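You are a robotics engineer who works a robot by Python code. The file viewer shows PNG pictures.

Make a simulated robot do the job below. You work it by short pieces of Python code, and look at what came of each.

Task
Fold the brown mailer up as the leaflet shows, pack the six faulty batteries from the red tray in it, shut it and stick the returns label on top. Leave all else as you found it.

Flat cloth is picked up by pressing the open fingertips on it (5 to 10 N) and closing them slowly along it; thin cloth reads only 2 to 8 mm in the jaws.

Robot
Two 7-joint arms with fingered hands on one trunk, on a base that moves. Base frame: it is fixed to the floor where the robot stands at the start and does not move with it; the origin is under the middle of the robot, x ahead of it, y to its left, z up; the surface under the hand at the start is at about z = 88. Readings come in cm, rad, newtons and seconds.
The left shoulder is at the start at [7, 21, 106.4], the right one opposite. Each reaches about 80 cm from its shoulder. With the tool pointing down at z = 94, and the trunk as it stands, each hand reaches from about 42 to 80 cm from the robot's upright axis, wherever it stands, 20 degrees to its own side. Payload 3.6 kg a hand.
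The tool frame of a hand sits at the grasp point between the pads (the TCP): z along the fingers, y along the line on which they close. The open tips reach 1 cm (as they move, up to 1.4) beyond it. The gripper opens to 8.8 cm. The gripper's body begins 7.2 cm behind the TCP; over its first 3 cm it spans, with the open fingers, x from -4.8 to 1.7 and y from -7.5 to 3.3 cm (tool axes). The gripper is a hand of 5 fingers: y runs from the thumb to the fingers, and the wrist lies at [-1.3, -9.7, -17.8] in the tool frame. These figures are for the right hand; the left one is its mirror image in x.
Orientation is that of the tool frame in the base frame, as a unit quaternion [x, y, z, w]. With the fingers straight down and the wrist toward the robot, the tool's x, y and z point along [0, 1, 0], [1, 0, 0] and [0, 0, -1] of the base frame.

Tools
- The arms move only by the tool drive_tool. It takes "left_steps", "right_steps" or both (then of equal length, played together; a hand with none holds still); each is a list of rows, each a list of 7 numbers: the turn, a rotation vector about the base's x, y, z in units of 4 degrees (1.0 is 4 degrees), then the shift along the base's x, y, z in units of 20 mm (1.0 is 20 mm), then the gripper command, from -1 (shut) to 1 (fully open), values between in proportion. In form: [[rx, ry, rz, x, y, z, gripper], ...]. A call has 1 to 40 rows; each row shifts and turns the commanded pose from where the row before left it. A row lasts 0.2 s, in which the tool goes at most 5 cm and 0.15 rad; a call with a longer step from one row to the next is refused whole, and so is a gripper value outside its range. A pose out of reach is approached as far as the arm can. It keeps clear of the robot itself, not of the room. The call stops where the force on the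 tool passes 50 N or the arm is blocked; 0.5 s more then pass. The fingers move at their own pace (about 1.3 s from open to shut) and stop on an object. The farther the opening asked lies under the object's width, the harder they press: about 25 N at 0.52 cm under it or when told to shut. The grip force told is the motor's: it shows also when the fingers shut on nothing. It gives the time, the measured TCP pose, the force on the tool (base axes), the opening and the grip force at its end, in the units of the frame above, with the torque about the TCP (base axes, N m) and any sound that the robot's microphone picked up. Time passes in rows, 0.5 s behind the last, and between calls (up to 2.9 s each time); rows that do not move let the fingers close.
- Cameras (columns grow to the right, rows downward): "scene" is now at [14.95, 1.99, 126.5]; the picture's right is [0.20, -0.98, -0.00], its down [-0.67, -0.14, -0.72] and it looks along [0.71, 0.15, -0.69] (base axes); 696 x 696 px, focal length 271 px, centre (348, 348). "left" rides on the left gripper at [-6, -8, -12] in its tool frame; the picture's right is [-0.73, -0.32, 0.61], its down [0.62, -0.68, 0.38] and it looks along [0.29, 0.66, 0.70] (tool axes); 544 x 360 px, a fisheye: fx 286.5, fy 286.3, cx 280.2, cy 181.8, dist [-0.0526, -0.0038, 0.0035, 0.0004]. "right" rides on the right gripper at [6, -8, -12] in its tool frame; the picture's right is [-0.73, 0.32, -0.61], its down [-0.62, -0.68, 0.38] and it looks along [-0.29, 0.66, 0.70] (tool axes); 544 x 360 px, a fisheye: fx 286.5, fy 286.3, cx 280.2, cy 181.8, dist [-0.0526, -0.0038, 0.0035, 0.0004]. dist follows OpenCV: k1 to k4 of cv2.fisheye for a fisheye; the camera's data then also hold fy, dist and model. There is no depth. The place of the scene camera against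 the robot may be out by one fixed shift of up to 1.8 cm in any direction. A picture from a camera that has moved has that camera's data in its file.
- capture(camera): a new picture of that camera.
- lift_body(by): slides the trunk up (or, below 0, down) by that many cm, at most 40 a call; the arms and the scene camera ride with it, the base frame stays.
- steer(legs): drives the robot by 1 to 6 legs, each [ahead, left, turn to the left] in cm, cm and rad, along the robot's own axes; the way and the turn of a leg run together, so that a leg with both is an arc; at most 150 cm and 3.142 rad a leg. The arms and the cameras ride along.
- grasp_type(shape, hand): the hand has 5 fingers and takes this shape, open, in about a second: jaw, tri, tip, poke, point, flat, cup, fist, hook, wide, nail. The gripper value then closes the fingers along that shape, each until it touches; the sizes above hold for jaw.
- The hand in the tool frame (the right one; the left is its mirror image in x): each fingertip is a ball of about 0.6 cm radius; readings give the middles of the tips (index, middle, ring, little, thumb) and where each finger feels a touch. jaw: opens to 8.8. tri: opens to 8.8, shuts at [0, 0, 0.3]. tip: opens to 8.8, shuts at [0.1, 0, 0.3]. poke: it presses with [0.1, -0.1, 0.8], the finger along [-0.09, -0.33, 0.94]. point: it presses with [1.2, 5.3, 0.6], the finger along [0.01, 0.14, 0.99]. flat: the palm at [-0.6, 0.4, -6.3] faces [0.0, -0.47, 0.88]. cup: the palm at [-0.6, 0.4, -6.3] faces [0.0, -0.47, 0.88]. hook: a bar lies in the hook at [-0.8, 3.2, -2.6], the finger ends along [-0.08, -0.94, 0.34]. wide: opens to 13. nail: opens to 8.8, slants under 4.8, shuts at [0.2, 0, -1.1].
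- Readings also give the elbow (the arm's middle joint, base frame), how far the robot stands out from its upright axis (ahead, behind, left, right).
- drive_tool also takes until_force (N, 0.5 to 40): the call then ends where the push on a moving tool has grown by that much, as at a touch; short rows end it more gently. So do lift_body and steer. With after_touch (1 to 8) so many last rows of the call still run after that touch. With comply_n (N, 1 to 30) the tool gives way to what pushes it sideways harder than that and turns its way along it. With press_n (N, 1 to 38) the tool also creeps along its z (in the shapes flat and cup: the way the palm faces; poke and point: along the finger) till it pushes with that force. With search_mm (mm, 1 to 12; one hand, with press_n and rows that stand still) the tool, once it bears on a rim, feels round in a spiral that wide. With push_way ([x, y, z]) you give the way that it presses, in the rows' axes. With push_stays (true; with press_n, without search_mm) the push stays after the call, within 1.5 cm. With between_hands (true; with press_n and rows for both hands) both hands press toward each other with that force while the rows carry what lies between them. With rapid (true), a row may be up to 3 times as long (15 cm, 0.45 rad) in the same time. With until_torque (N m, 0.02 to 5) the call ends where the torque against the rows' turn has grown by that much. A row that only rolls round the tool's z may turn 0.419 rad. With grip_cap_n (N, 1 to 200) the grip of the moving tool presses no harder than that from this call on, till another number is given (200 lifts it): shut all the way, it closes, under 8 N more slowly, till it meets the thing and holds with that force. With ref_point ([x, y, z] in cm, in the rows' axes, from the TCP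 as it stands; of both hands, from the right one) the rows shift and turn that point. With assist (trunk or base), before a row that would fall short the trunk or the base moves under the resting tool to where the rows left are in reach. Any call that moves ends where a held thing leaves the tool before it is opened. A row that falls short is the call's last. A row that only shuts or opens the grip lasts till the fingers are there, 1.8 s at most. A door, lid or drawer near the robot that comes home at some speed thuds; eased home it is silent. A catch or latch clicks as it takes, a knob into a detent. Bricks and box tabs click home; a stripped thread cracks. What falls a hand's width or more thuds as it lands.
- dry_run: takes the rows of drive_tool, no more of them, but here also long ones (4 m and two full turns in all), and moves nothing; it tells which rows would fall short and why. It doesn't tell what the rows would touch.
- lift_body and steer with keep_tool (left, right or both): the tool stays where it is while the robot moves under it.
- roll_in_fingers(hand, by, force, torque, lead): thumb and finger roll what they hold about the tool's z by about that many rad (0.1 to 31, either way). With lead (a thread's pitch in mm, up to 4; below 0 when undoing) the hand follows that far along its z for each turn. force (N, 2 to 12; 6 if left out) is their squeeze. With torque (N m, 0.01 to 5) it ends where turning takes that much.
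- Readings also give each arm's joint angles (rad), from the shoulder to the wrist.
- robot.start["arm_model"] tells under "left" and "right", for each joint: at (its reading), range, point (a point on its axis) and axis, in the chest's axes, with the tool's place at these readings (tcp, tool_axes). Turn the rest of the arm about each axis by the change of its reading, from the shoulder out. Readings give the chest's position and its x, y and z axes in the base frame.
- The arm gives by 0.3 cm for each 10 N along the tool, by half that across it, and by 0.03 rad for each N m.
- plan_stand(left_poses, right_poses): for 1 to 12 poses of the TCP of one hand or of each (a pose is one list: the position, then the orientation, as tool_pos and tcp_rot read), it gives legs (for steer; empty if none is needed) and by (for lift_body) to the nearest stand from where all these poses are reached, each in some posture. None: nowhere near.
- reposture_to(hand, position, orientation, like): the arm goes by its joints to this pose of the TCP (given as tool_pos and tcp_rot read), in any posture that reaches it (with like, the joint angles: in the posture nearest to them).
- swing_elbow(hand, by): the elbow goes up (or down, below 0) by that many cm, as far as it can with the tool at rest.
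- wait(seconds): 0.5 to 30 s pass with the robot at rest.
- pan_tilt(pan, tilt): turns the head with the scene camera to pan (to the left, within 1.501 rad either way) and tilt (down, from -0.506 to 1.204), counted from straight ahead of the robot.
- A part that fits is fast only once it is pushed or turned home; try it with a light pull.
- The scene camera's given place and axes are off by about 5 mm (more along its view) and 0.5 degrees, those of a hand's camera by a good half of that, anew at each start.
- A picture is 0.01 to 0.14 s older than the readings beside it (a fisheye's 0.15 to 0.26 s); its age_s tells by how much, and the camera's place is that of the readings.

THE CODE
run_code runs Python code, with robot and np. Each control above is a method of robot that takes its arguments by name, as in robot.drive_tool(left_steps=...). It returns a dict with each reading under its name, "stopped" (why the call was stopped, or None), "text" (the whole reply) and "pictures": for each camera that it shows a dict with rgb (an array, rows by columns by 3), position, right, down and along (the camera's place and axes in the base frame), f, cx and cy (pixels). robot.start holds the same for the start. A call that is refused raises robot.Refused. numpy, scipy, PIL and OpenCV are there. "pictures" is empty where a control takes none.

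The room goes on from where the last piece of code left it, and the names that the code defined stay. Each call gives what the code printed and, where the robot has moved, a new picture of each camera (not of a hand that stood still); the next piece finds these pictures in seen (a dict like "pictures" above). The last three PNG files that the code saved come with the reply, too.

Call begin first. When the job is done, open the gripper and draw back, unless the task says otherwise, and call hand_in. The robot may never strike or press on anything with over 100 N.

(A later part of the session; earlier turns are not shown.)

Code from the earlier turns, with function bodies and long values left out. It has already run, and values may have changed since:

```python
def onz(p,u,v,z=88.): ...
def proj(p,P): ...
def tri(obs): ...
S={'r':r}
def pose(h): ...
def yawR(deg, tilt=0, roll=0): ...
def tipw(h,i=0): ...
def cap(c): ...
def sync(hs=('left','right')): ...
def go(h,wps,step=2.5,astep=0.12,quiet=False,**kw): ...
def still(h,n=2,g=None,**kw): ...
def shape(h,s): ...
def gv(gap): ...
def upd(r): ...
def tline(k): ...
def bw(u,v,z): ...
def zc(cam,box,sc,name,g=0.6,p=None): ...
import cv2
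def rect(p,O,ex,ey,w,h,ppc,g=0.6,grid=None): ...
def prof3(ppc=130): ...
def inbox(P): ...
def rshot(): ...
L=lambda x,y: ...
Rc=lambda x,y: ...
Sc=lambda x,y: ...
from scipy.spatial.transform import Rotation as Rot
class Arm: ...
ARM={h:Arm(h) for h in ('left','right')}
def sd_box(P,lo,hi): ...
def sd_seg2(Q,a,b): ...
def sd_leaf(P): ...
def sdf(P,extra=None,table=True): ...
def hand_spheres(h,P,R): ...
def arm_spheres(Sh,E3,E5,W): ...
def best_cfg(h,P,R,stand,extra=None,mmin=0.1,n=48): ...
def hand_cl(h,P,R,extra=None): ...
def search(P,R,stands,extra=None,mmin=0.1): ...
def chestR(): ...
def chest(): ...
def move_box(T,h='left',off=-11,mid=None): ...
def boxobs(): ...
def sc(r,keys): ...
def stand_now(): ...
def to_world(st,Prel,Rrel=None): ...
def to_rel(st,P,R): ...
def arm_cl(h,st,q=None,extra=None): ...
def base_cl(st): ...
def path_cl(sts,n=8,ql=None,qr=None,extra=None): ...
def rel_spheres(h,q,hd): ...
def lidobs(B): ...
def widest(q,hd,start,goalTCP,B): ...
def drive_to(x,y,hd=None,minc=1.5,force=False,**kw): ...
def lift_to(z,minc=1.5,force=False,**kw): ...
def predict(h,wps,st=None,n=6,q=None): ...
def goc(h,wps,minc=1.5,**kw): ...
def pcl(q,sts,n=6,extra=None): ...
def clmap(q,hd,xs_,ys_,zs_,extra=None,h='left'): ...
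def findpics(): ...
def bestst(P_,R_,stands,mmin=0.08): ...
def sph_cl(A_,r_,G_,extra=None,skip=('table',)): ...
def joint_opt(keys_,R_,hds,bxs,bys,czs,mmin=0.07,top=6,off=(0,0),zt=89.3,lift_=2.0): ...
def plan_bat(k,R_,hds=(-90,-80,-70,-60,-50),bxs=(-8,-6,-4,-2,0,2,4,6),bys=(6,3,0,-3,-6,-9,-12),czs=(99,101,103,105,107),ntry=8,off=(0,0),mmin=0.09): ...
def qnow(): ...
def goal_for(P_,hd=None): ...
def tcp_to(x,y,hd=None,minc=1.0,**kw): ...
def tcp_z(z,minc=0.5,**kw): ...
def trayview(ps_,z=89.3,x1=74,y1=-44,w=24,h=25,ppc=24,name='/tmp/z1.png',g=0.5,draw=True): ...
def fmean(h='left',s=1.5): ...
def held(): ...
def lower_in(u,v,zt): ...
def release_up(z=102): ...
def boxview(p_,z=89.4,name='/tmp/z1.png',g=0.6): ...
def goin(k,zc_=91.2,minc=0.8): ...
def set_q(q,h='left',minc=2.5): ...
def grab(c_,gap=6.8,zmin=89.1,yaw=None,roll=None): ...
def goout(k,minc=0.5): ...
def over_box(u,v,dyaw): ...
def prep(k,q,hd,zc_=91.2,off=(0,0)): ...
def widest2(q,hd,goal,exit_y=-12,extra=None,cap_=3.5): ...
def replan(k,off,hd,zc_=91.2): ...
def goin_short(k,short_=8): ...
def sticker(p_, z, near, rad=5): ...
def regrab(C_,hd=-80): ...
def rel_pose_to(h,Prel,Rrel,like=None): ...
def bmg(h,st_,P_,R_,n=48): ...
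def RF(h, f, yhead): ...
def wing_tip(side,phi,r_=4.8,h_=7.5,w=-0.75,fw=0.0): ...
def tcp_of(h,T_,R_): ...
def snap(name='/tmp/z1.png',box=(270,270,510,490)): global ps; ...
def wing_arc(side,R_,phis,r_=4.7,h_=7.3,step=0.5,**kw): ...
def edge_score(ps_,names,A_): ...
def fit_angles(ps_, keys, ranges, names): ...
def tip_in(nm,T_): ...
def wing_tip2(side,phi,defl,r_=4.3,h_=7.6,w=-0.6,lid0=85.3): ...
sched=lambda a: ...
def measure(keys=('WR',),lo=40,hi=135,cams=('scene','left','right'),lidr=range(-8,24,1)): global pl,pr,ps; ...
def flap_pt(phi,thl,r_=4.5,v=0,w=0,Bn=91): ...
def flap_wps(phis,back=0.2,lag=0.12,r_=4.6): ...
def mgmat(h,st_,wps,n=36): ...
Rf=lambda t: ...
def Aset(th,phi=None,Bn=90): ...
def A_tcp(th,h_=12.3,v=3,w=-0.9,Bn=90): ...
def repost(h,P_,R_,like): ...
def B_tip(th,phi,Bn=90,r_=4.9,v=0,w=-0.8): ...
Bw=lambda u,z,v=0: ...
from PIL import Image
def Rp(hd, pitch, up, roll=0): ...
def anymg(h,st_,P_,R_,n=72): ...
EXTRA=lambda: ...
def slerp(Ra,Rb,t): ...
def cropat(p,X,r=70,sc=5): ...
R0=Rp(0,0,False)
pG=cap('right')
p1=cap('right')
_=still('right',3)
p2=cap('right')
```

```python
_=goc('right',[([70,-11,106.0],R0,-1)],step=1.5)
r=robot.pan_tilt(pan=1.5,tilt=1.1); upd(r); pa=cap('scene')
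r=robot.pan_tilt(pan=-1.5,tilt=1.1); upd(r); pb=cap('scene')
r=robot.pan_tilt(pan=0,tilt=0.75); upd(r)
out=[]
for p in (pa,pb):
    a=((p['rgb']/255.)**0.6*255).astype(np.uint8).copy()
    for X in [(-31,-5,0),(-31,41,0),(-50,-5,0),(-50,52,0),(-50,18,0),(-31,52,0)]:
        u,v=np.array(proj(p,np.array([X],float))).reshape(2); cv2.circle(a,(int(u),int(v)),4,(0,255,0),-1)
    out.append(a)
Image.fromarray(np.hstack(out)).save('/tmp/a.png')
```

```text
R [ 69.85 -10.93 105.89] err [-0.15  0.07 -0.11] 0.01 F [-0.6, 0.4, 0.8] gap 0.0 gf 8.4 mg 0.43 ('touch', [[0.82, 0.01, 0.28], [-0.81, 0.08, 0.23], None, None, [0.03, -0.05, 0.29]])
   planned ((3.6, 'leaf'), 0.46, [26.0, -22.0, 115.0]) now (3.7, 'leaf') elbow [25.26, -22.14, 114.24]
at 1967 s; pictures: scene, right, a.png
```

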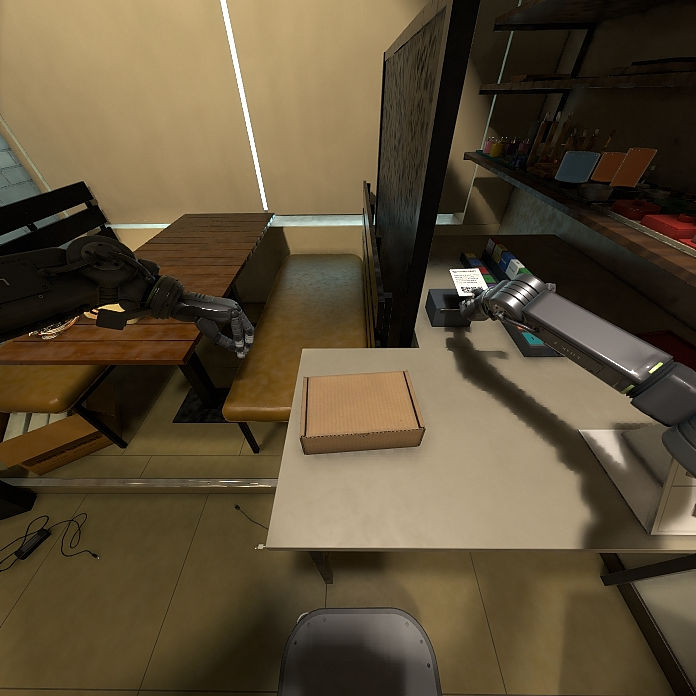

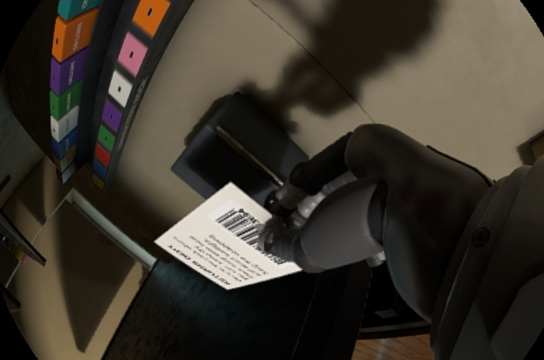

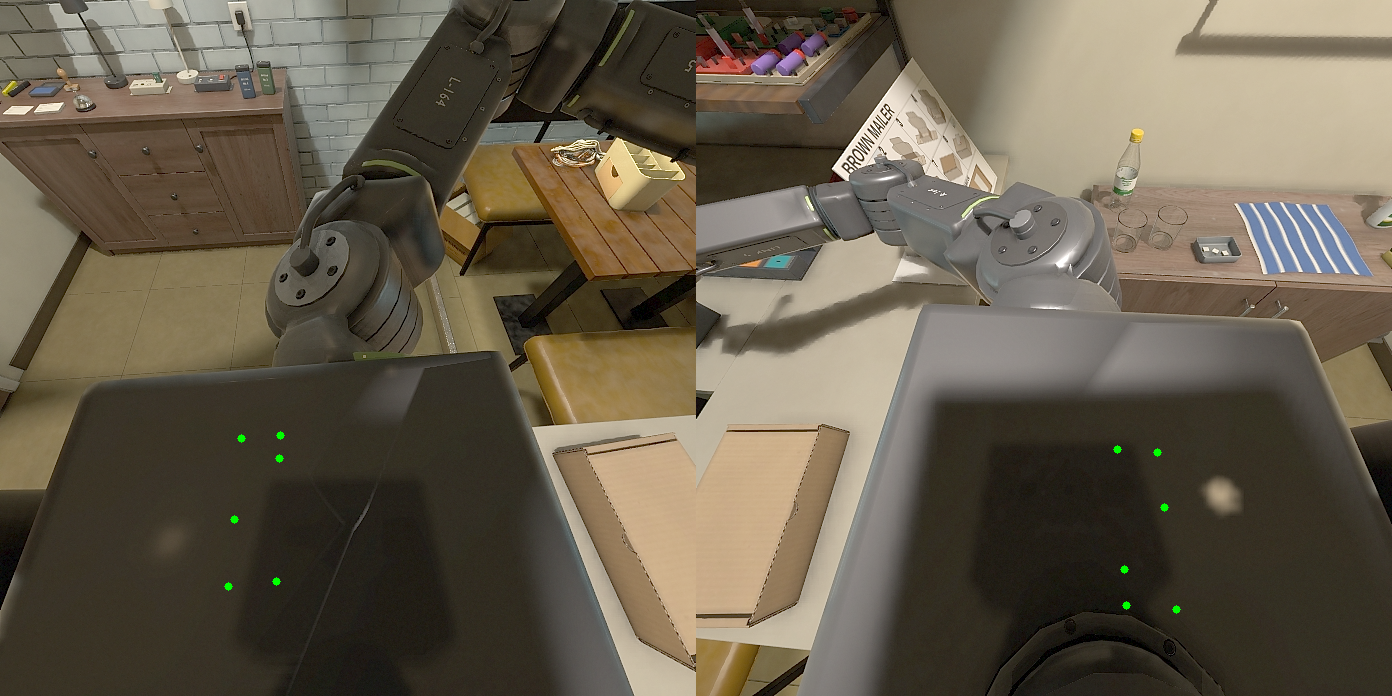

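```python
sync(['left','right'])
drive_to(-18,18.4)
_=goc('right',[([48,-6,106.0],R0,-1)],step=2.0)
drive_to(-18,28)
R1=Rp(3,10,False)
_=goc('right',[([41,15.8,106.0],R1,-1)],step=2.0)
_=still('right',2)
print(S['r']['right_joint angles'])
pr=cap('right'); ps=cap('scene'); pl=cap('left')
Image.fromarray(zc(None,(120,110,360,350),4,None,g=0.8,p=pr)).save('/tmp/a.png')
```

```text
drive None [-17.5  18.3   0.1 121.8] planned clearance (4.6, 'leaf') L [ 31.01  38.1  110.83]
  R [ 48.12  -5.89 105.72] err [ 0.12  0.11 -0.28] 0.00 F [-0.1, 1.0, -1.3] gap 0.0 gf 7.9 mg 0.27 ('touch', [[0.72, 0.03, 0.29], [-0.75, 0.01, 0.27], None, None, [0.01, -0.03, 0.21]])
   planned ((9.1, 'box'), 0.29, [9.0, -25.0, 115.0]) now (9.1, 'box') elbow [8.96, -24.53, 113.06]
drive None [-18.6  28.2   0.1 122.1] planned clearance (4.3, 'box') L [ 30.64  47.63 110.79]
  R [ 40.98  15.82 106.  ] err [-0.02  0.02 -0.  ] 0.00 F [-0.3, 0.0, 1.0] gap 0.0 gf 8.0 mg 0.05 ('touch', [[0.68, 0.07, 0.24], [-0.82, -0.06, 0.31], None, None, [-0.03, 0.03, 0.24]])
   planned ((4.6, 'box'), 0.11, [13.0, -10.0, 120.0]) now (5.4, 'box') elbow [13.63, -10.81, 118.14]
  R [ 41.    15.83 106.01] err [-0.    0.03  0.01] 0.01 F [0.4, -0.4, -0.3] gap 0.0 gf 7.4 mg 0.05 ('touch', [[0.67, 0.0, 0.3], [-0.83, -0.02, 0.28], None, None, [-0.02, 0.04, 0.27]])
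[1.407, 0.712, -1.477, 1.997, -2.405, 1.365, 1.285]
at 1975 s; pictures: scene, right, left, a.png
```

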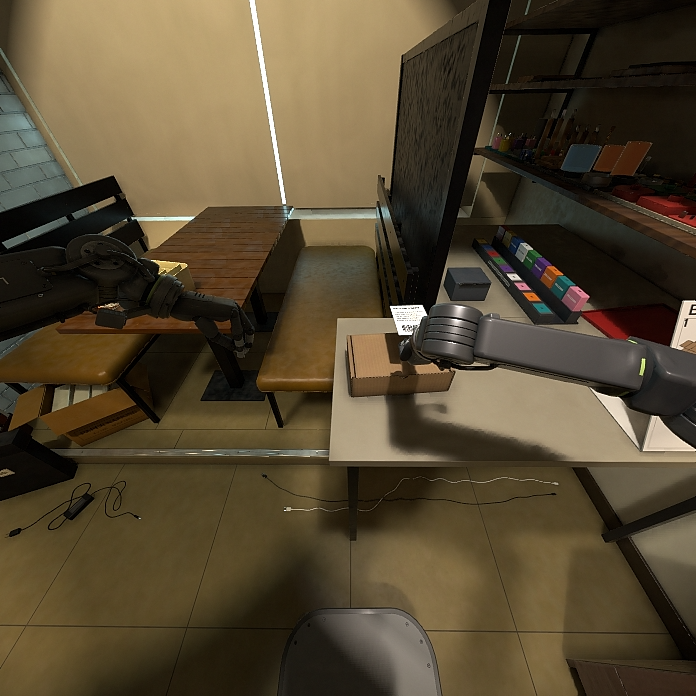

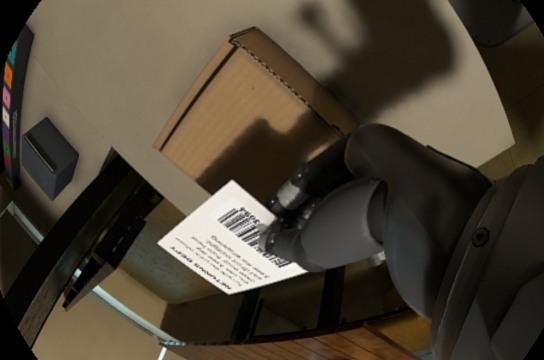

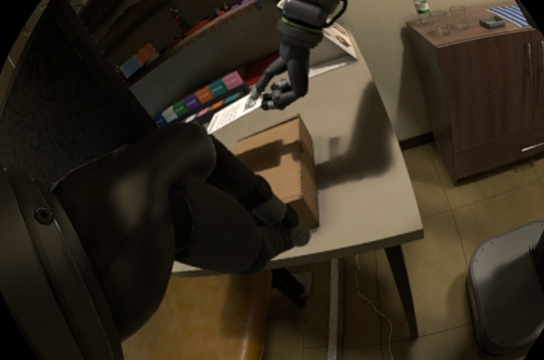

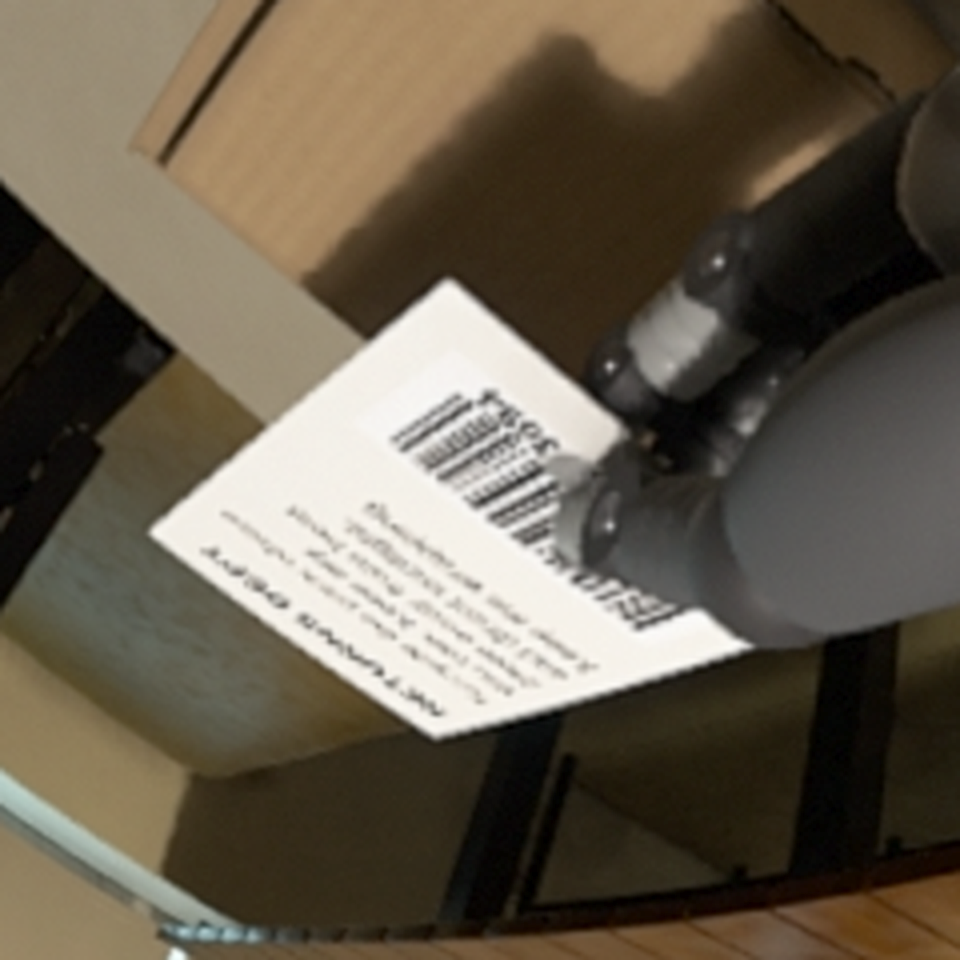

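```python
from scipy.optimize import least_squares
LL,LW=11.68,7.65
def labpts(x):  # near-right, far-right, far-left, near-left; label frame: x long, y left
    Rr_=Rot.from_rotvec(x[3:]); return x[:3]+Rr_.apply([[0,-LW/2,0],[LL,-LW/2,0],[LL,LW/2,0],[0,LW/2,0]]),Rr_
def fitlab(p,uv,P,R,extra=()):
    def f(x):
        C,Rr_=labpts(x); e=(np.array(proj(p,C[:3])).reshape(-1,2)-np.array(uv)).ravel()
        return np.r_[e,5*np.dot(P+R.apply([0,0,0.3])-x[:3],Rr_.apply([0,0,1]))]
    s=least_squares(f,np.r_[P+R.apply([0,0,-0.9]),0,0,0]); return s.x,s.fun
P,R=pose('right')
uv=[(120+u/4-.5,110+v/4-.5) for u,v in [(447,277),(147,531),(435,741)]]
x,e=fitlab(pr,uv,P,R); C,RL=labpts(x); print(C.round(2),e.round(2),RL.as_euler('ZYX',degrees=True))
LT=R.inv().apply(C-P); print(LT.round(2))
for nm,(u,v) in {'front-right':(231,40),'back-right':(153,147)}.items(): print(nm,onz(pr,u,v,95.3))
print([bw(u,v,95.3).round(2) for u,v in [(-8,-12),(8,-12)]])
try:
    a=boxview(ps,95.3,'/tmp/a.png')
except Exception as ex: print(ex)
for pit in (15,25):
  for st in [(-18.6,28.2),(-26,28.2),(-26,36)]:
    print(pit,st,[(cz,)+tuple(anymg('right',(st[0],st[1],0,cz),[41,15.8,98.5],Rp(3,pit,False))[:2]) for cz in (122,135)])
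```

```text
[[ 39.95  12.1  106.08]
 [ 51.58  12.51 105.17]
 [ 51.32  20.16 105.32]
 [ 39.69  19.75 106.23]] [ 0.03 -0.12  0.35  0.31 -0.35 -0.26 -0.4 ] [2.03 4.48 1.13]
[[ 3.66  0.15 -1.27]
 [ 3.94 -0.96 10.36]
 [-3.71 -1.14 10.52]
 [-3.99 -0.03 -1.1 ]]
front-right [39.28  6.   95.3 ]
back-right [54.07  6.67 95.3 ]
[array([38.2 ,  5.38, 95.3 ]), array([54.18,  6.21, 95.3 ])]
15 (-18.6, 28.2) [(122, 0.41, array([ 1.78,  0.56, -2.15,  1.86, -2.3 ,  0.95,  1.61])), (135, 0.49, array([ 1.34,  0.53, -2.  ,  1.63,  0.52, -0.92, -1.53]))]
15 (-26, 28.2) [(122, 0.54, array([ 1.67,  0.48, -2.03,  1.52, -2.16,  0.87,  1.32])), (135, 0.63, array([ 1.32,  0.4 , -1.94,  1.27,  0.71, -0.76, -1.78]))]
15 (-26, 36) [(122, 0.56, array([ 1.59,  0.7 , -1.91,  1.56,  0.96, -0.86, -2.01])), (135, 0.7, array([ 1.23,  0.6 , -1.78,  1.32,  0.71, -0.72, -1.98]))]
25 (-18.6, 28.2) [(122, 0.45, array([ 1.8 ,  0.54, -2.11,  1.77,  1.17, -0.96, -1.78])), (135, 0.5, array([ 1.45,  0.49, -2.06,  1.57, -2.27,  0.87,  1.43]))]
25 (-26, 28.2) [(122, 0.49, array([ 1.73,  0.42, -2.08,  1.39, -1.79,  0.89,  1.08])), (135, 0.6, array([ 1.35,  0.36, -1.9 ,  1.17,  1.06, -0.82, -2.07]))]
25 (-26, 36) [(122, 0.51, array([ 1.67,  0.63, -1.97,  1.44,  1.3 , -0.91, -2.22])), (135, 0.64, array([ 1.33,  0.55, -1.86,  1.22,  1.08, -0.77, -2.22]))]
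at 1975 s; pictures: a.png
```

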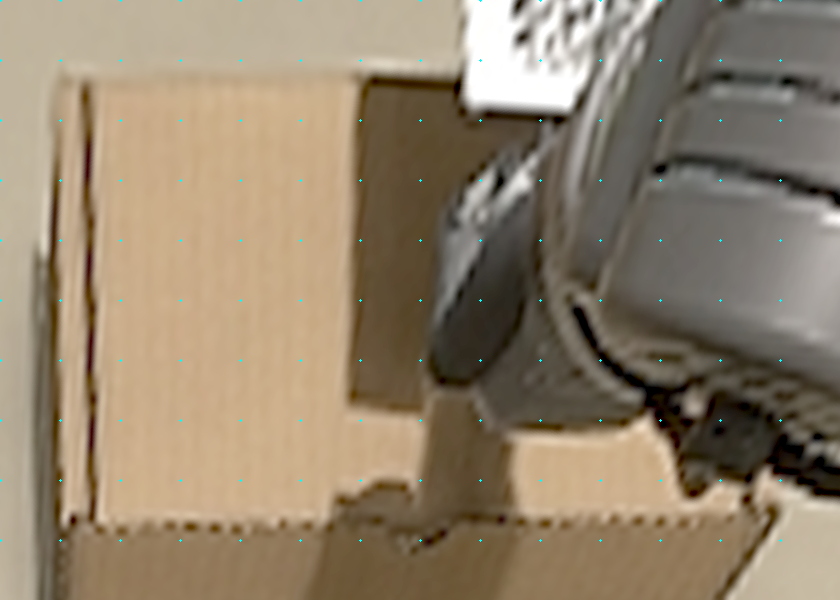

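```python
lift_to(132)
drive_to(-24,30)
R2=Rp(3.6,20,False)
print(predict('right',[([41.3,16,103.5],R2)]))
_=goc('right',[([41.3,16,103.5],R2,-1)],step=1.5)
print(S['r']['right_joint angles'])
Pl,Rl=pose('left')
print(predict('left',[([48,32,108],Rl)]))
_=goc('left',[([48,32,108],Rl,-1)])
_=still('right',2)
pr=cap('right'); ps=cap('scene'); pl=cap('left')
Image.fromarray(zc(None,(150,30,450,300),4,None,g=0.7,p=pl)).save('/tmp/a.png')
```

```text
lift None [-18.6  28.2   0.1 132. ] (6.7, 'box') L [ 30.41  47.76 120.82]
drive None [-23.8  29.6  -0.1 132. ] planned clearance (15.6, 'box') L [ 25.33  49.41 120.89]
[((3.2, 'box'), 0.11, [9.0, -5.0, 125.0])]
  R [ 41.14  16.23 103.49] err [-0.16  0.23 -0.01] 0.01 F [0.3, 0.4, -0.1] gap 0.0 gf 8.5 mg 0.36 ('touch', [[0.67, 0.09, 0.25], [-0.79, 0.04, 0.23], None, None, [-0.01, 0.1, 0.26]])
   planned ((3.2, 'box'), 0.11, [9.0, -5.0, 125.0]) now (3.5, 'box') elbow [9.66, -5.82, 125.73]
[1.361, 0.586, -1.682, 1.566, -2.292, 1.049, 1.157]
[((-99, 'reach'), 0.3, [13.0, 58.0, 132.0])]
Traceback (most recent call last):
  File "code291", line 9, in <module>
    _=goc('left',[([48,32,108],Rl,-1)])
  File "code158", line 18, in goc
    if min(x[0][0] for x in o)<minc or min(x[1] for x in o)<0.01: raise RuntimeError(f'arm move not run {o}')
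                                                                  ^^^^^^^^^^^^^^^^^^^^^^^^^^^^^^^^^^^^^^^^^^^
RuntimeError: arm move not run [((-99, 'reach'), 0.3, [13.0, 58.0, 132.0])]
at 1981 s; pictures: scene, right, left
```

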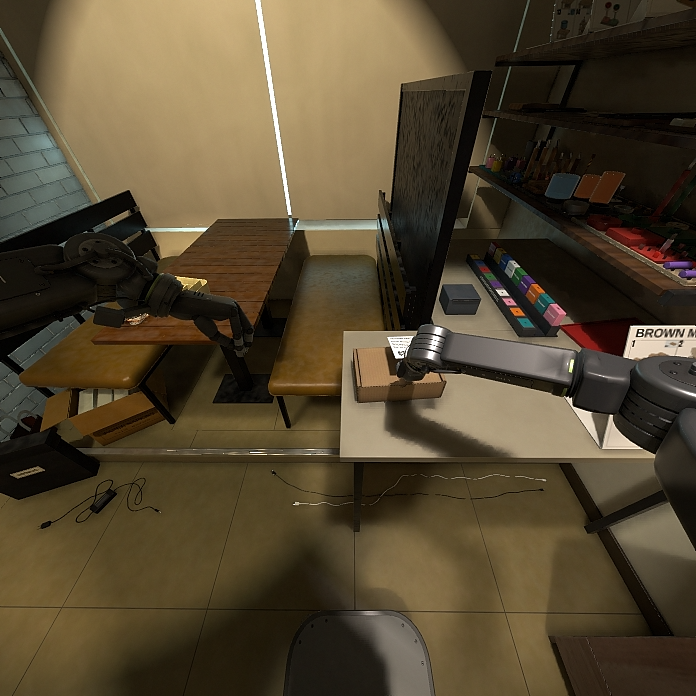

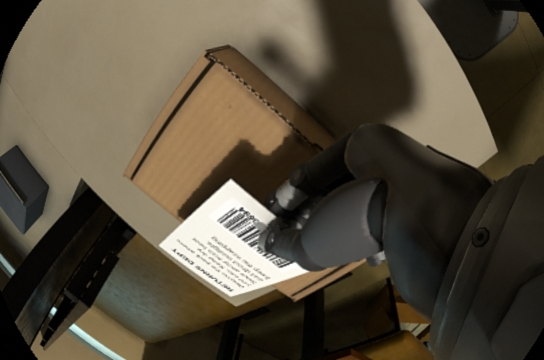

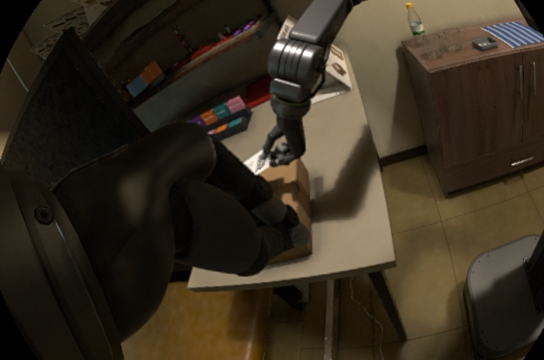

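```python
T=np.array([51,17,96.0])
res=[]
for st in [(-23.8,29.6,0,132),(-18,29.6,0,132),(-18,29.6,0,126),(-18,24,0,126)]:
    out=[]
    for yaw in (-30,-45,-60):
        for tilt in (20,35,50):
            for roll in (0,-15):
                Rq=yawR(yaw,tilt,roll); Pq=tcp_of('left',T,Rq)
                o=ARM['left'].ikall(*to_rel(st,Pq,Rq),n=48)
                if o is None: continue
                m=(o['Q'][:,5]>0)&(o['Q'][:,2]<0)
                if not m.any(): continue
                i=np.argmax(np.where(m,o['mg'],-9))
                H,rh=hand_spheres('left',Pq,Rq); H2,rh2=hand_spheres('right',np.array([41.3,16,98.]),R2)
                c=(np.linalg.norm(H[:,None]-H2[None],axis=2)-rh[:,None]-rh2[None]).min()
                out.append((round(float(o['mg'][i]),2),yaw,tilt,roll,round(float(c),1),o['Q'][i].round(1).tolist()))
    print(st,anymg('right',st,[41.3,16,98.],R2)[0])
    for o in sorted(out,reverse=True)[:6]: print('   ',o)
```

```text
(-23.8, 29.6, 0, 132) 0.58
(-18, 29.6, 0, 132) 0.49
    (0.41, -30, 35, -15, 1.7, [1.0, 0.0, -1.5, 0.6, 0.9, 0.2, 0.5])
    (0.41, -30, 20, -15, 1.3, [1.2, 0.0, -2.0, 0.7, -1.8, 0.0, -2.6])
    (0.41, -45, 35, 0, 3.2, [1.0, 0.0, -1.6, 0.6, 0.6, 0.2, 0.6])
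    (0.39, -45, 20, 0, 2.5, [1.3, -0.0, -2.1, 0.7, -0.6, 0.1, 2.3])
    (0.37, -30, 35, 0, -1.0, [0.9, 0.0, -1.5, 0.8, 2.5, 0.3, -1.3])
    (0.25, -30, 50, 0, 0.1, [0.9, -0.2, -1.6, 0.4, 1.4, 0.5, -0.2])
(-18, 29.6, 0, 126) 0.45
    (0.56, -30, 35, -15, 1.7, [1.1, 0.2, -1.6, 1.0, 2.3, 0.1, -0.8])
    (0.56, -45, 35, 0, 3.2, [1.1, 0.2, -1.6, 0.9, 2.1, 0.1, -0.8])
    (0.55, -30, 20, -15, 1.3, [1.2, 0.2, -1.7, 1.0, -2.2, 0.3, -2.4])
    (0.48, -30, 50, 0, 0.1, [0.9, 0.1, -1.5, 0.9, 2.0, 0.5, -0.8])
    (0.46, -30, 50, -15, 2.4, [1.0, 0.1, -1.5, 0.7, 1.2, 0.4, 0.2])
    (0.46, -45, 50, 0, 3.7, [1.0, 0.1, -1.5, 0.7, 0.9, 0.4, 0.2])
(-18, 24, 0, 126) 0.45
    (0.72, -30, 35, -15, 1.7, [1.1, 0.3, -1.6, 1.1, 2.1, 0.1, -0.6])
    (0.71, -45, 35, 0, 3.2, [1.1, 0.3, -1.6, 1.0, 1.2, 0.0, 0.0])
    (0.65, -30, 50, 0, 0.1, [0.9, 0.2, -1.5, 1.1, 1.9, 0.5, -0.8])
    (0.65, -30, 20, -15, 1.3, [1.4, 0.3, -1.9, 1.1, -2.2, 0.1, -2.2])
    (0.63, -30, 50, -15, 2.4, [1.0, 0.2, -1.5, 0.9, 1.1, 0.4, 0.2])
    (0.63, -45, 50, 0, 3.7, [1.0, 0.2, -1.6, 0.8, 1.0, 0.4, 0.2])
at 1981 s; pictures: none, as the robot has not moved
```

```python
s=stand_now()
r=robot.steer(legs=[[float(-17-s[0]),float(26-s[1]),0.]],keep_tool='right'); upd(r); sync(['left','right']); print(r['stopped'],stand_now(),pose('right')[0],r['right_joint angles'])
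r=robot.lift_body(by=-4.0,keep_tool='right'); upd(r); sync(['left','right']); print(r['stopped'],stand_now(),pose('right')[0],r['right_joint angles'],pose('left')[0])
_=shape('left','point')
st=stand_now()
for yaw,tilt,roll in [(-45,35,0),(-55,30,0),(-60,25,0),(-60,35,0),(-50,20,0)]:
    Rq=yawR(yaw,tilt,roll); Pq=tcp_of('left',T,Rq)
    print(yaw,tilt,roll,anymg('left',st,Pq,Rq)[:2],predict('left',[(Pq+[-2,12,8],Rq),(Pq,Rq)]))
```

```text
None (-16.89, 26.13, np.float64(0.11459155902616465), 131.73) [ 40.94  16.09 103.4 ] [1.346, 0.6, -1.709, 1.838, -2.409, 1.21, 1.388]
None (-16.9, 26.14, np.float64(0.11459155902616465), 127.89) [ 41.15  16.11 103.53] [1.408, 0.62, -1.667, 1.887, -2.33, 1.269, 1.358] [ 32.06  45.83 116.96]
-45 35 0 (0.66, array([ 1.06,  0.26, -1.56,  1.01,  1.72,  0.05, -0.51])) [((7.5, 'box'), 0.44, [14.0, 65.0, 120.0]), ((-2.2, 'box'), 0.66, [16.0, 52.0, 112.0])]
-55 30 0 (0.61, array([ 1.13,  0.21, -1.57,  0.82, -0.48,  0.28,  1.67])) [((7.7, 'box'), 0.46, [15.0, 63.0, 122.0]), ((-1.2, 'box'), 0.6, [18.0, 51.0, 116.0])]
-60 25 0 (0.55, array([ 1.16,  0.15, -1.54,  0.69, -0.69,  0.46,  1.83])) [((7.9, 'box'), 0.48, [16.0, 62.0, 123.0]), ((-0.3, 'box'), 0.54, [19.0, 49.0, 117.0])]
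-60 35 0 (0.52, array([ 1.1 ,  0.12, -1.56,  0.58, -0.14,  0.52,  1.29])) [((7.5, 'box'), 0.47, [15.0, 62.0, 119.0]), ((-2.2, 'box'), 0.52, [17.0, 48.0, 114.0])]
-50 20 0 (0.63, array([ 1.18,  0.23, -1.56,  0.96,  1.58, -0.32, -0.33])) [((8.1, 'box'), 0.4, [17.0, 61.0, 129.0]), ((-0.1, 'box'), 0.41, [20.0, 50.0, 122.0])]
at 1986 s; pictures: scene, left
```

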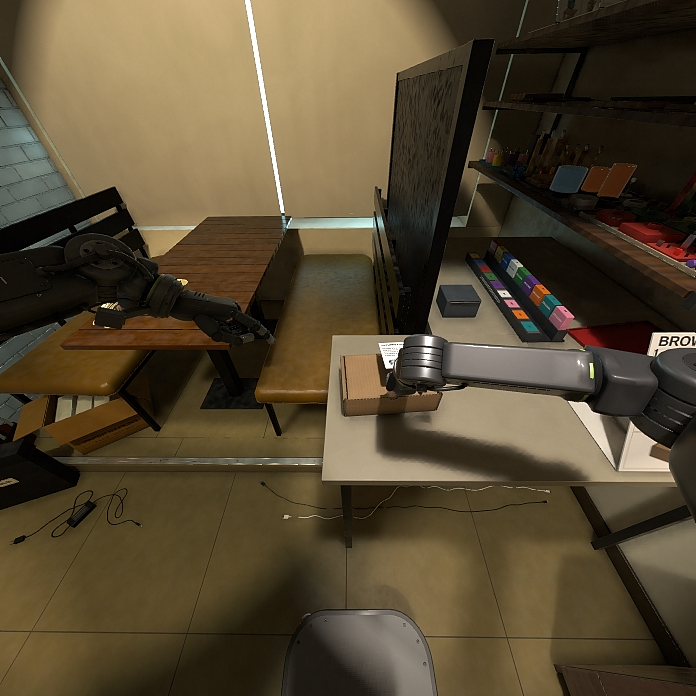

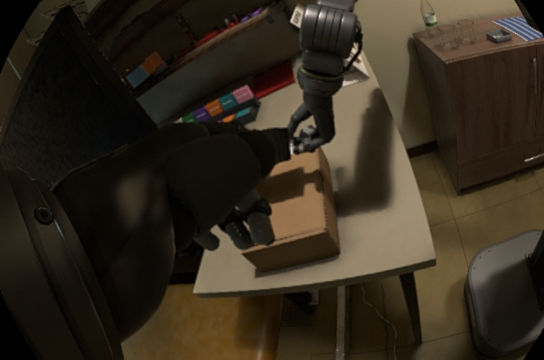

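```python
_=shape('left','poke'); print(tline('left_fingertips'))
st=stand_now()
for yaw,tilt,roll in [(-45,25,0),(-50,25,0),(-55,25,0),(-55,20,0),(-50,30,0),(-45,35,0)]:
    Rq=yawR(yaw,tilt,roll); Pq=T-Rq.apply([0,0,0.25])
    H,rh=hand_spheres('left',Pq,Rq); H2,rh2=hand_spheres('right',np.array([41.3,16,98.]),R2)
    c=(np.linalg.norm(H[:,None]-H2[None],axis=2)-rh[:,None]-rh2[None]).min()
    print(yaw,tilt,roll,round(c,1),anymg('left',st,Pq,Rq)[:2],predict('left',[(Pq+[-2,12,8],Rq),(Pq,Rq)]))
```

```text
left_fingertips: [[-0.18, 0.48, 0.45], [0.78, -0.37, -3.52], [2.08, -0.58, -4.1], [3.17, -0.74, -4.72], [-1.04, 0.09, -3.23]]
-45 25 0 0.5 (0.49, array([ 1.19,  0.09, -1.57,  0.83,  1.34, -0.22, -0.04])) [((10.1, 'box'), 0.4, [18.0, 58.0, 130.0]), ((2.1, 'box'), 0.25, [20.0, 46.0, 121.0])]
-50 25 0 1.5 (0.47, array([ 1.19,  0.07, -1.53,  0.75, -1.27,  0.27,  2.51])) [((10.1, 'box'), 0.46, [18.0, 59.0, 128.0]), ((2.1, 'box'), 0.45, [19.0, 46.0, 120.0])]
-55 25 0 2.7 (0.43, array([ 1.21,  0.03, -1.58,  0.63, -0.83,  0.36,  2.07])) [((10.1, 'box'), 0.47, [18.0, 59.0, 126.0]), ((2.1, 'box'), 0.42, [19.0, 45.0, 119.0])]
-55 20 0 2.4 (0.38, array([ 1.24, -0.02, -1.57,  0.56, -1.01,  0.44,  2.24])) [((9.9, 'box'), 0.45, [19.0, 58.0, 128.0]), ((1.9, 'box'), 0.37, [19.0, 43.0, 120.0])]
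-50 30 0 1.4 (0.5, array([ 1.16,  0.1 , -1.53,  0.78, -0.98,  0.19,  2.21])) [((10.2, 'box'), 0.46, [17.0, 60.0, 125.0]), ((1.6, 'box'), 0.49, [19.0, 47.0, 118.0])]
-45 35 0 0.1 (0.53, array([ 1.13,  0.13, -1.56,  0.88,  0.29, -0.01,  0.98])) [((9.6, 'box'), 0.45, [17.0, 61.0, 123.0]), ((1.0, 'box'), 0.53, [18.0, 48.0, 115.0])]
at 1987 s; pictures: scene
```

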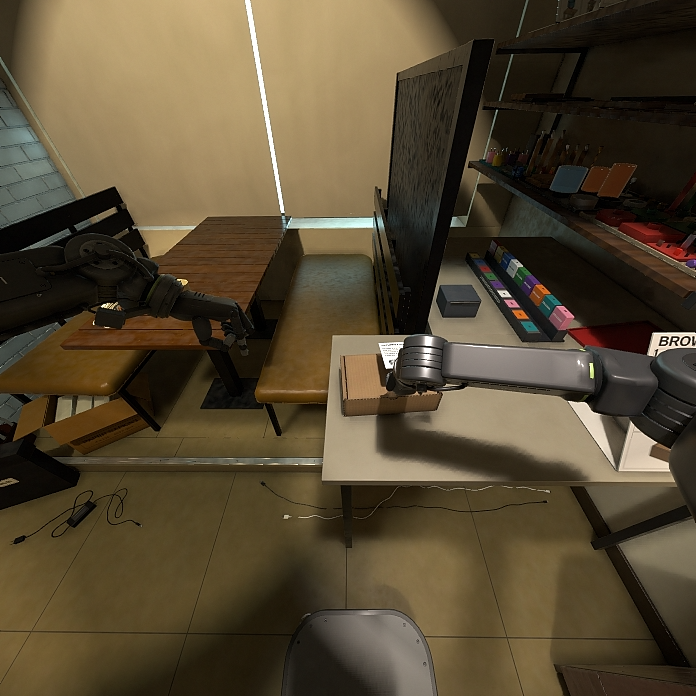

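```python
RLp=yawR(-57,25,0)
_=goc('left',[([45,37,110],RLp),([47,30,102],RLp)])
print(S['r']['left_joint angles'],tline('left_fingertips'))
_=go('right',[([41.5,16,100.6],R2,-1)],step=0.6,until_force=3)
_=still('right',2); print(S['r']['right_joint angles'])
pr=cap('right'); ps=cap('scene'); pl=cap('left')
Image.fromarray(zc(None,(170,60,430,280),5,None,g=0.6,p=pl)).save('/tmp/a.png')
Image.fromarray(zc(None,(100,30,380,330),4,None,g=0.8,p=pr)).save('/tmp/b.png')
```

```text
L [ 46.92  30.02 102.07] err [-0.08  0.02  0.07] 0.01 F [0.1, -0.1, -0.1] gap 0.02 gf 0.1 mg 0.65 
   planned ((7.9, 'box'), 0.58, [17.0, 60.0, 125.0]) now (8.3, 'box') elbow [17.36, 61.16, 125.08]
[1.501, 0.557, -1.913, 1.325, -0.497, 0.234, 2.005] left_fingertips: [[-0.25, 0.08, 0.14], [0.84, -0.27, -3.89], [2.07, -0.53, -4.53], [3.15, -0.64, -5.23], [-0.47, -0.2, -3.4]]
  R [ 41.43  15.91 100.37] err [-0.07 -0.09 -0.23] 0.00 F [-0.9, 1.0, 0.2] gap 0.0 gf 7.3 mg 0.23 ('touch', [[0.74, -0.03, 0.26], [-0.83, -0.02, 0.32], None, None, [-0.03, 0.07, 0.26]])
  R [ 41.44  15.88 100.36] err [-0.06 -0.12 -0.24] 0.00 F [0.8, -0.9, -0.9] gap 0.0 gf 7.8 mg 0.23 ('touch', [[0.89, -0.05, 0.26], [-0.78, 0.02, 0.27], None, None, [0.01, -0.01, 0.26]])
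[1.41, 0.604, -1.751, 1.843, -2.363, 1.187, 1.389]
at 1993 s; pictures: scene, right, left, a.png, b.png
```

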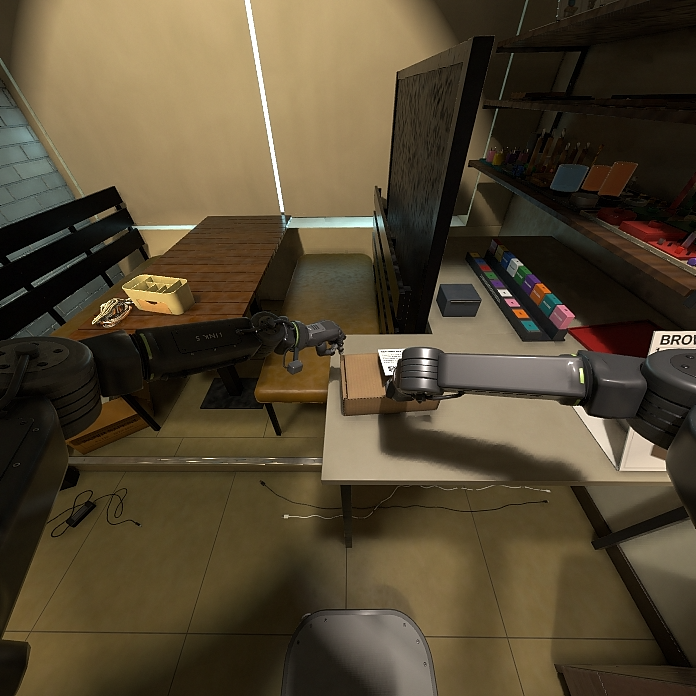

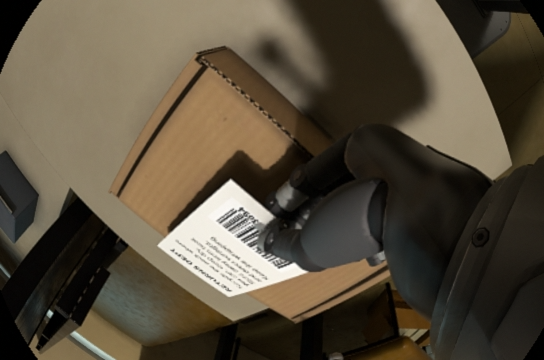

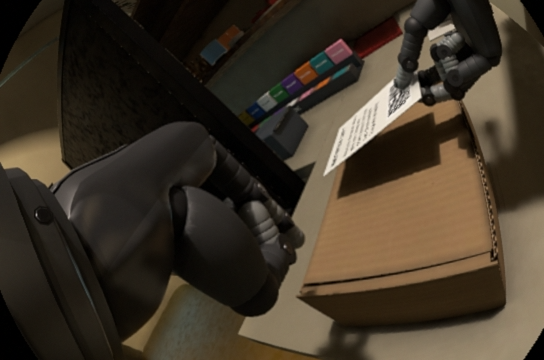

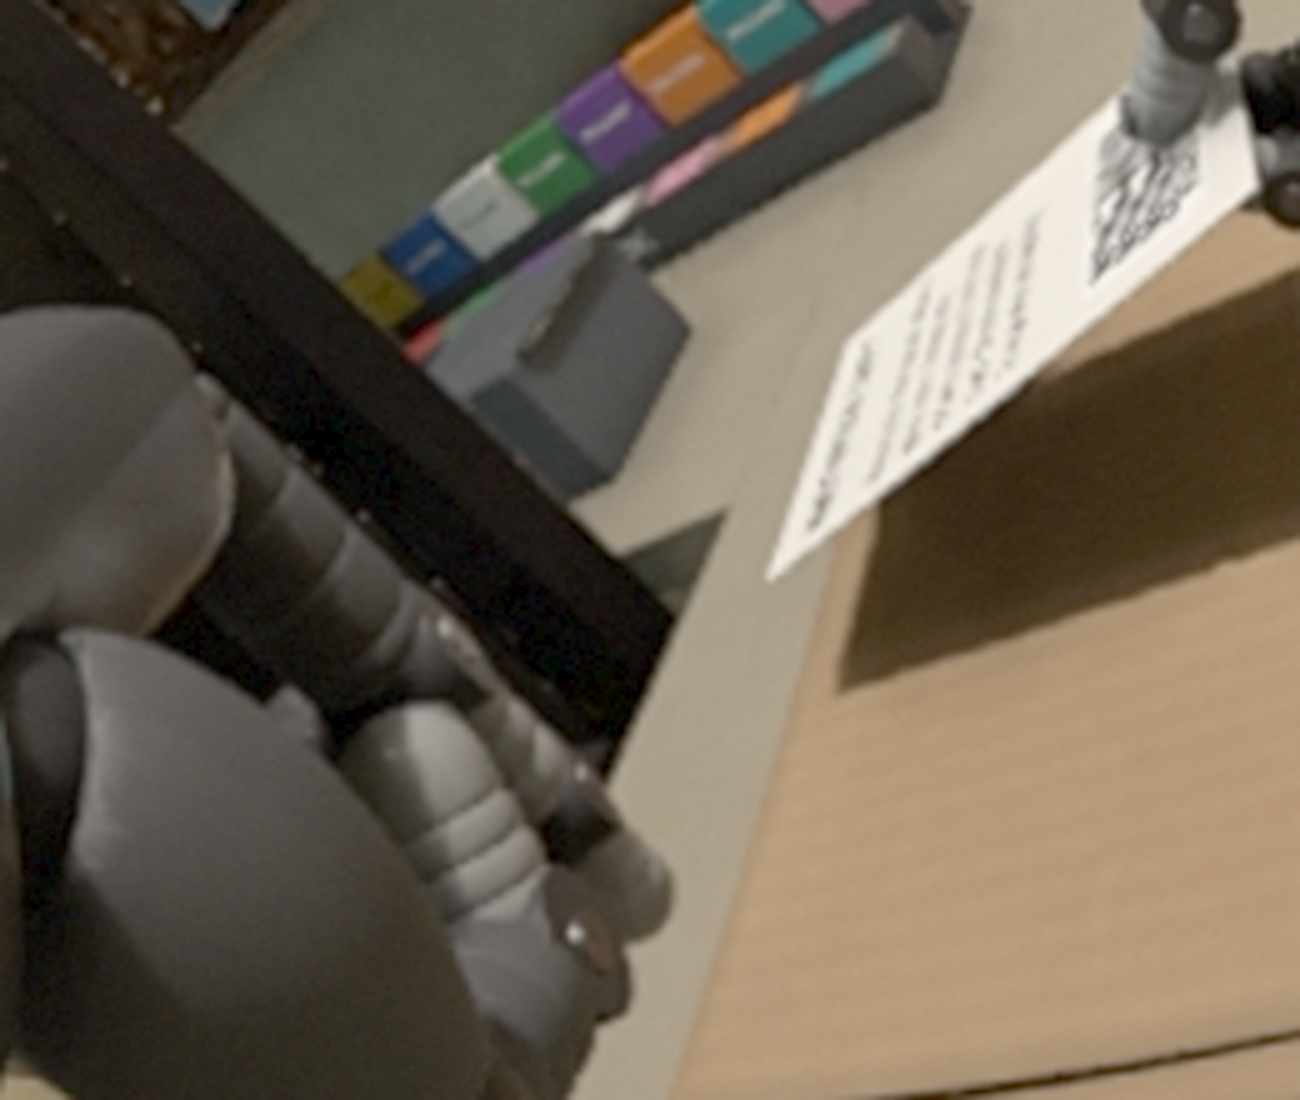

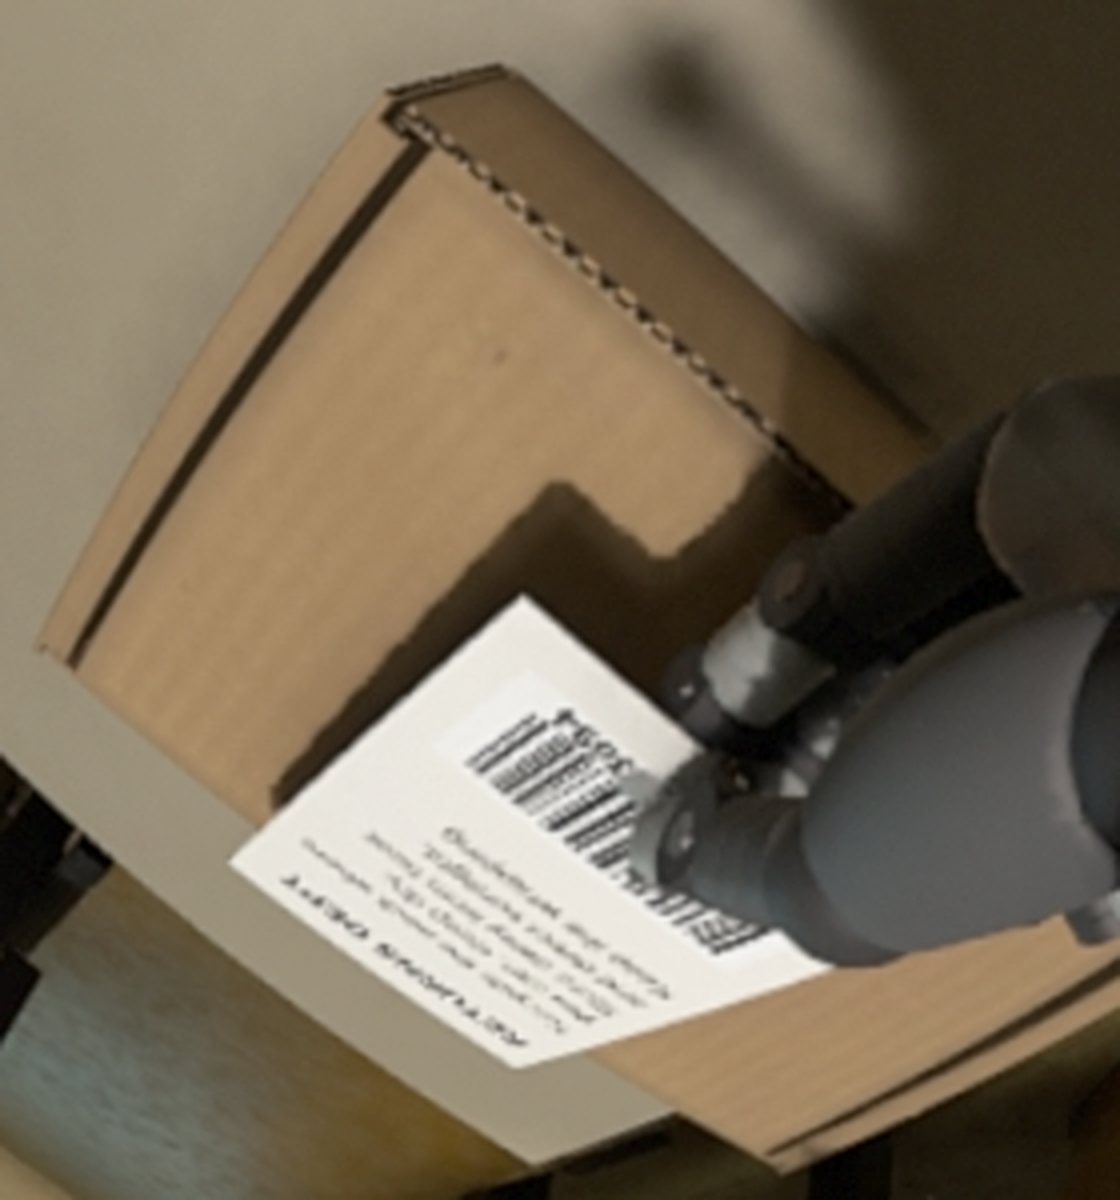

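```python
P,R=pose('right')
c4=lambda u,v:(100+u/4-.5,30+v/4-.5)
uv=[c4(523,594),c4(228,861),c4(516,1070)]
x,e=fitlab(pr,uv,P,R); C,RL=labpts(x); print(C.round(2),e.round(2),RL.as_euler('ZYX',degrees=True))
c5=lambda u,v:(170+u/5-.5,60+v/5-.5)
print('tri FL',tri([(pr,)+uv[2],(pl,)+c5(766,582)]),'FR',tri([(pr,)+uv[1],(pl,)+c5(845,344)]))
for nm,q in {'lid front-right':c4(428,146),'lid back-right':c4(76,672),'lid back-left':c4(765,1157),'front edge mid':c4(770,455),'wall front-right':c4(388,92),'wall back-left':c4(783,1175)}.items(): print(nm,onz(pr,*q,95.3).round(2))
for nm,q in {'lid back-left':(304.5,285),'lid front-left':(490,253),'wall back-left':(299,297)}.items(): print('L',nm,onz(pl,*q,95.3).round(2))
Image.fromarray(zc(None,(370,0,530,160),7,None,g=0.55,p=pl)).save('/tmp/a.png')
a=rect(pr,(58,32,95.3),(0,-1,0),(-1,0,0),30,24,25,g=0.8,grid=2); b=rect(pl,(58,32,95.3),(0,-1,0),(-1,0,0),30,24,25,g=0.8,grid=2)
Image.fromarray(np.hstack([a,b])).save('/tmp/b.png')
```

```text
[[ 40.57  12.02 100.53]
 [ 51.91  12.7   97.84]
 [ 51.5   20.34  98.04]
 [ 40.16  19.66 100.73]] [ 0.02 -0.07  0.21  0.19 -0.21 -0.16 -0.23] [ 3.42 13.32  1.51]
tri FL (array([51.16, 20.16, 98.28]), array([0.02, 0.02])) FR (array([51.58, 12.62, 98.14]), array([0.03, 0.03]))
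lid front-right [39.2   6.68 95.3 ]
lid back-right [53.66  7.62 95.3 ]
lid back-left [52.38 29.28 95.3 ]
front edge mid [38.79 14.06 95.3 ]
wall front-right [39.01  5.57 95.3 ]
wall back-left [52.64 30.36 95.3 ]
L lid back-left [52.01 29.3  95.3 ]
L lid front-left [37.67 28.64 95.3 ]
L wall back-left [52.11 30.4  95.3 ]
at 1993 s; pictures: a.png, b.png
```

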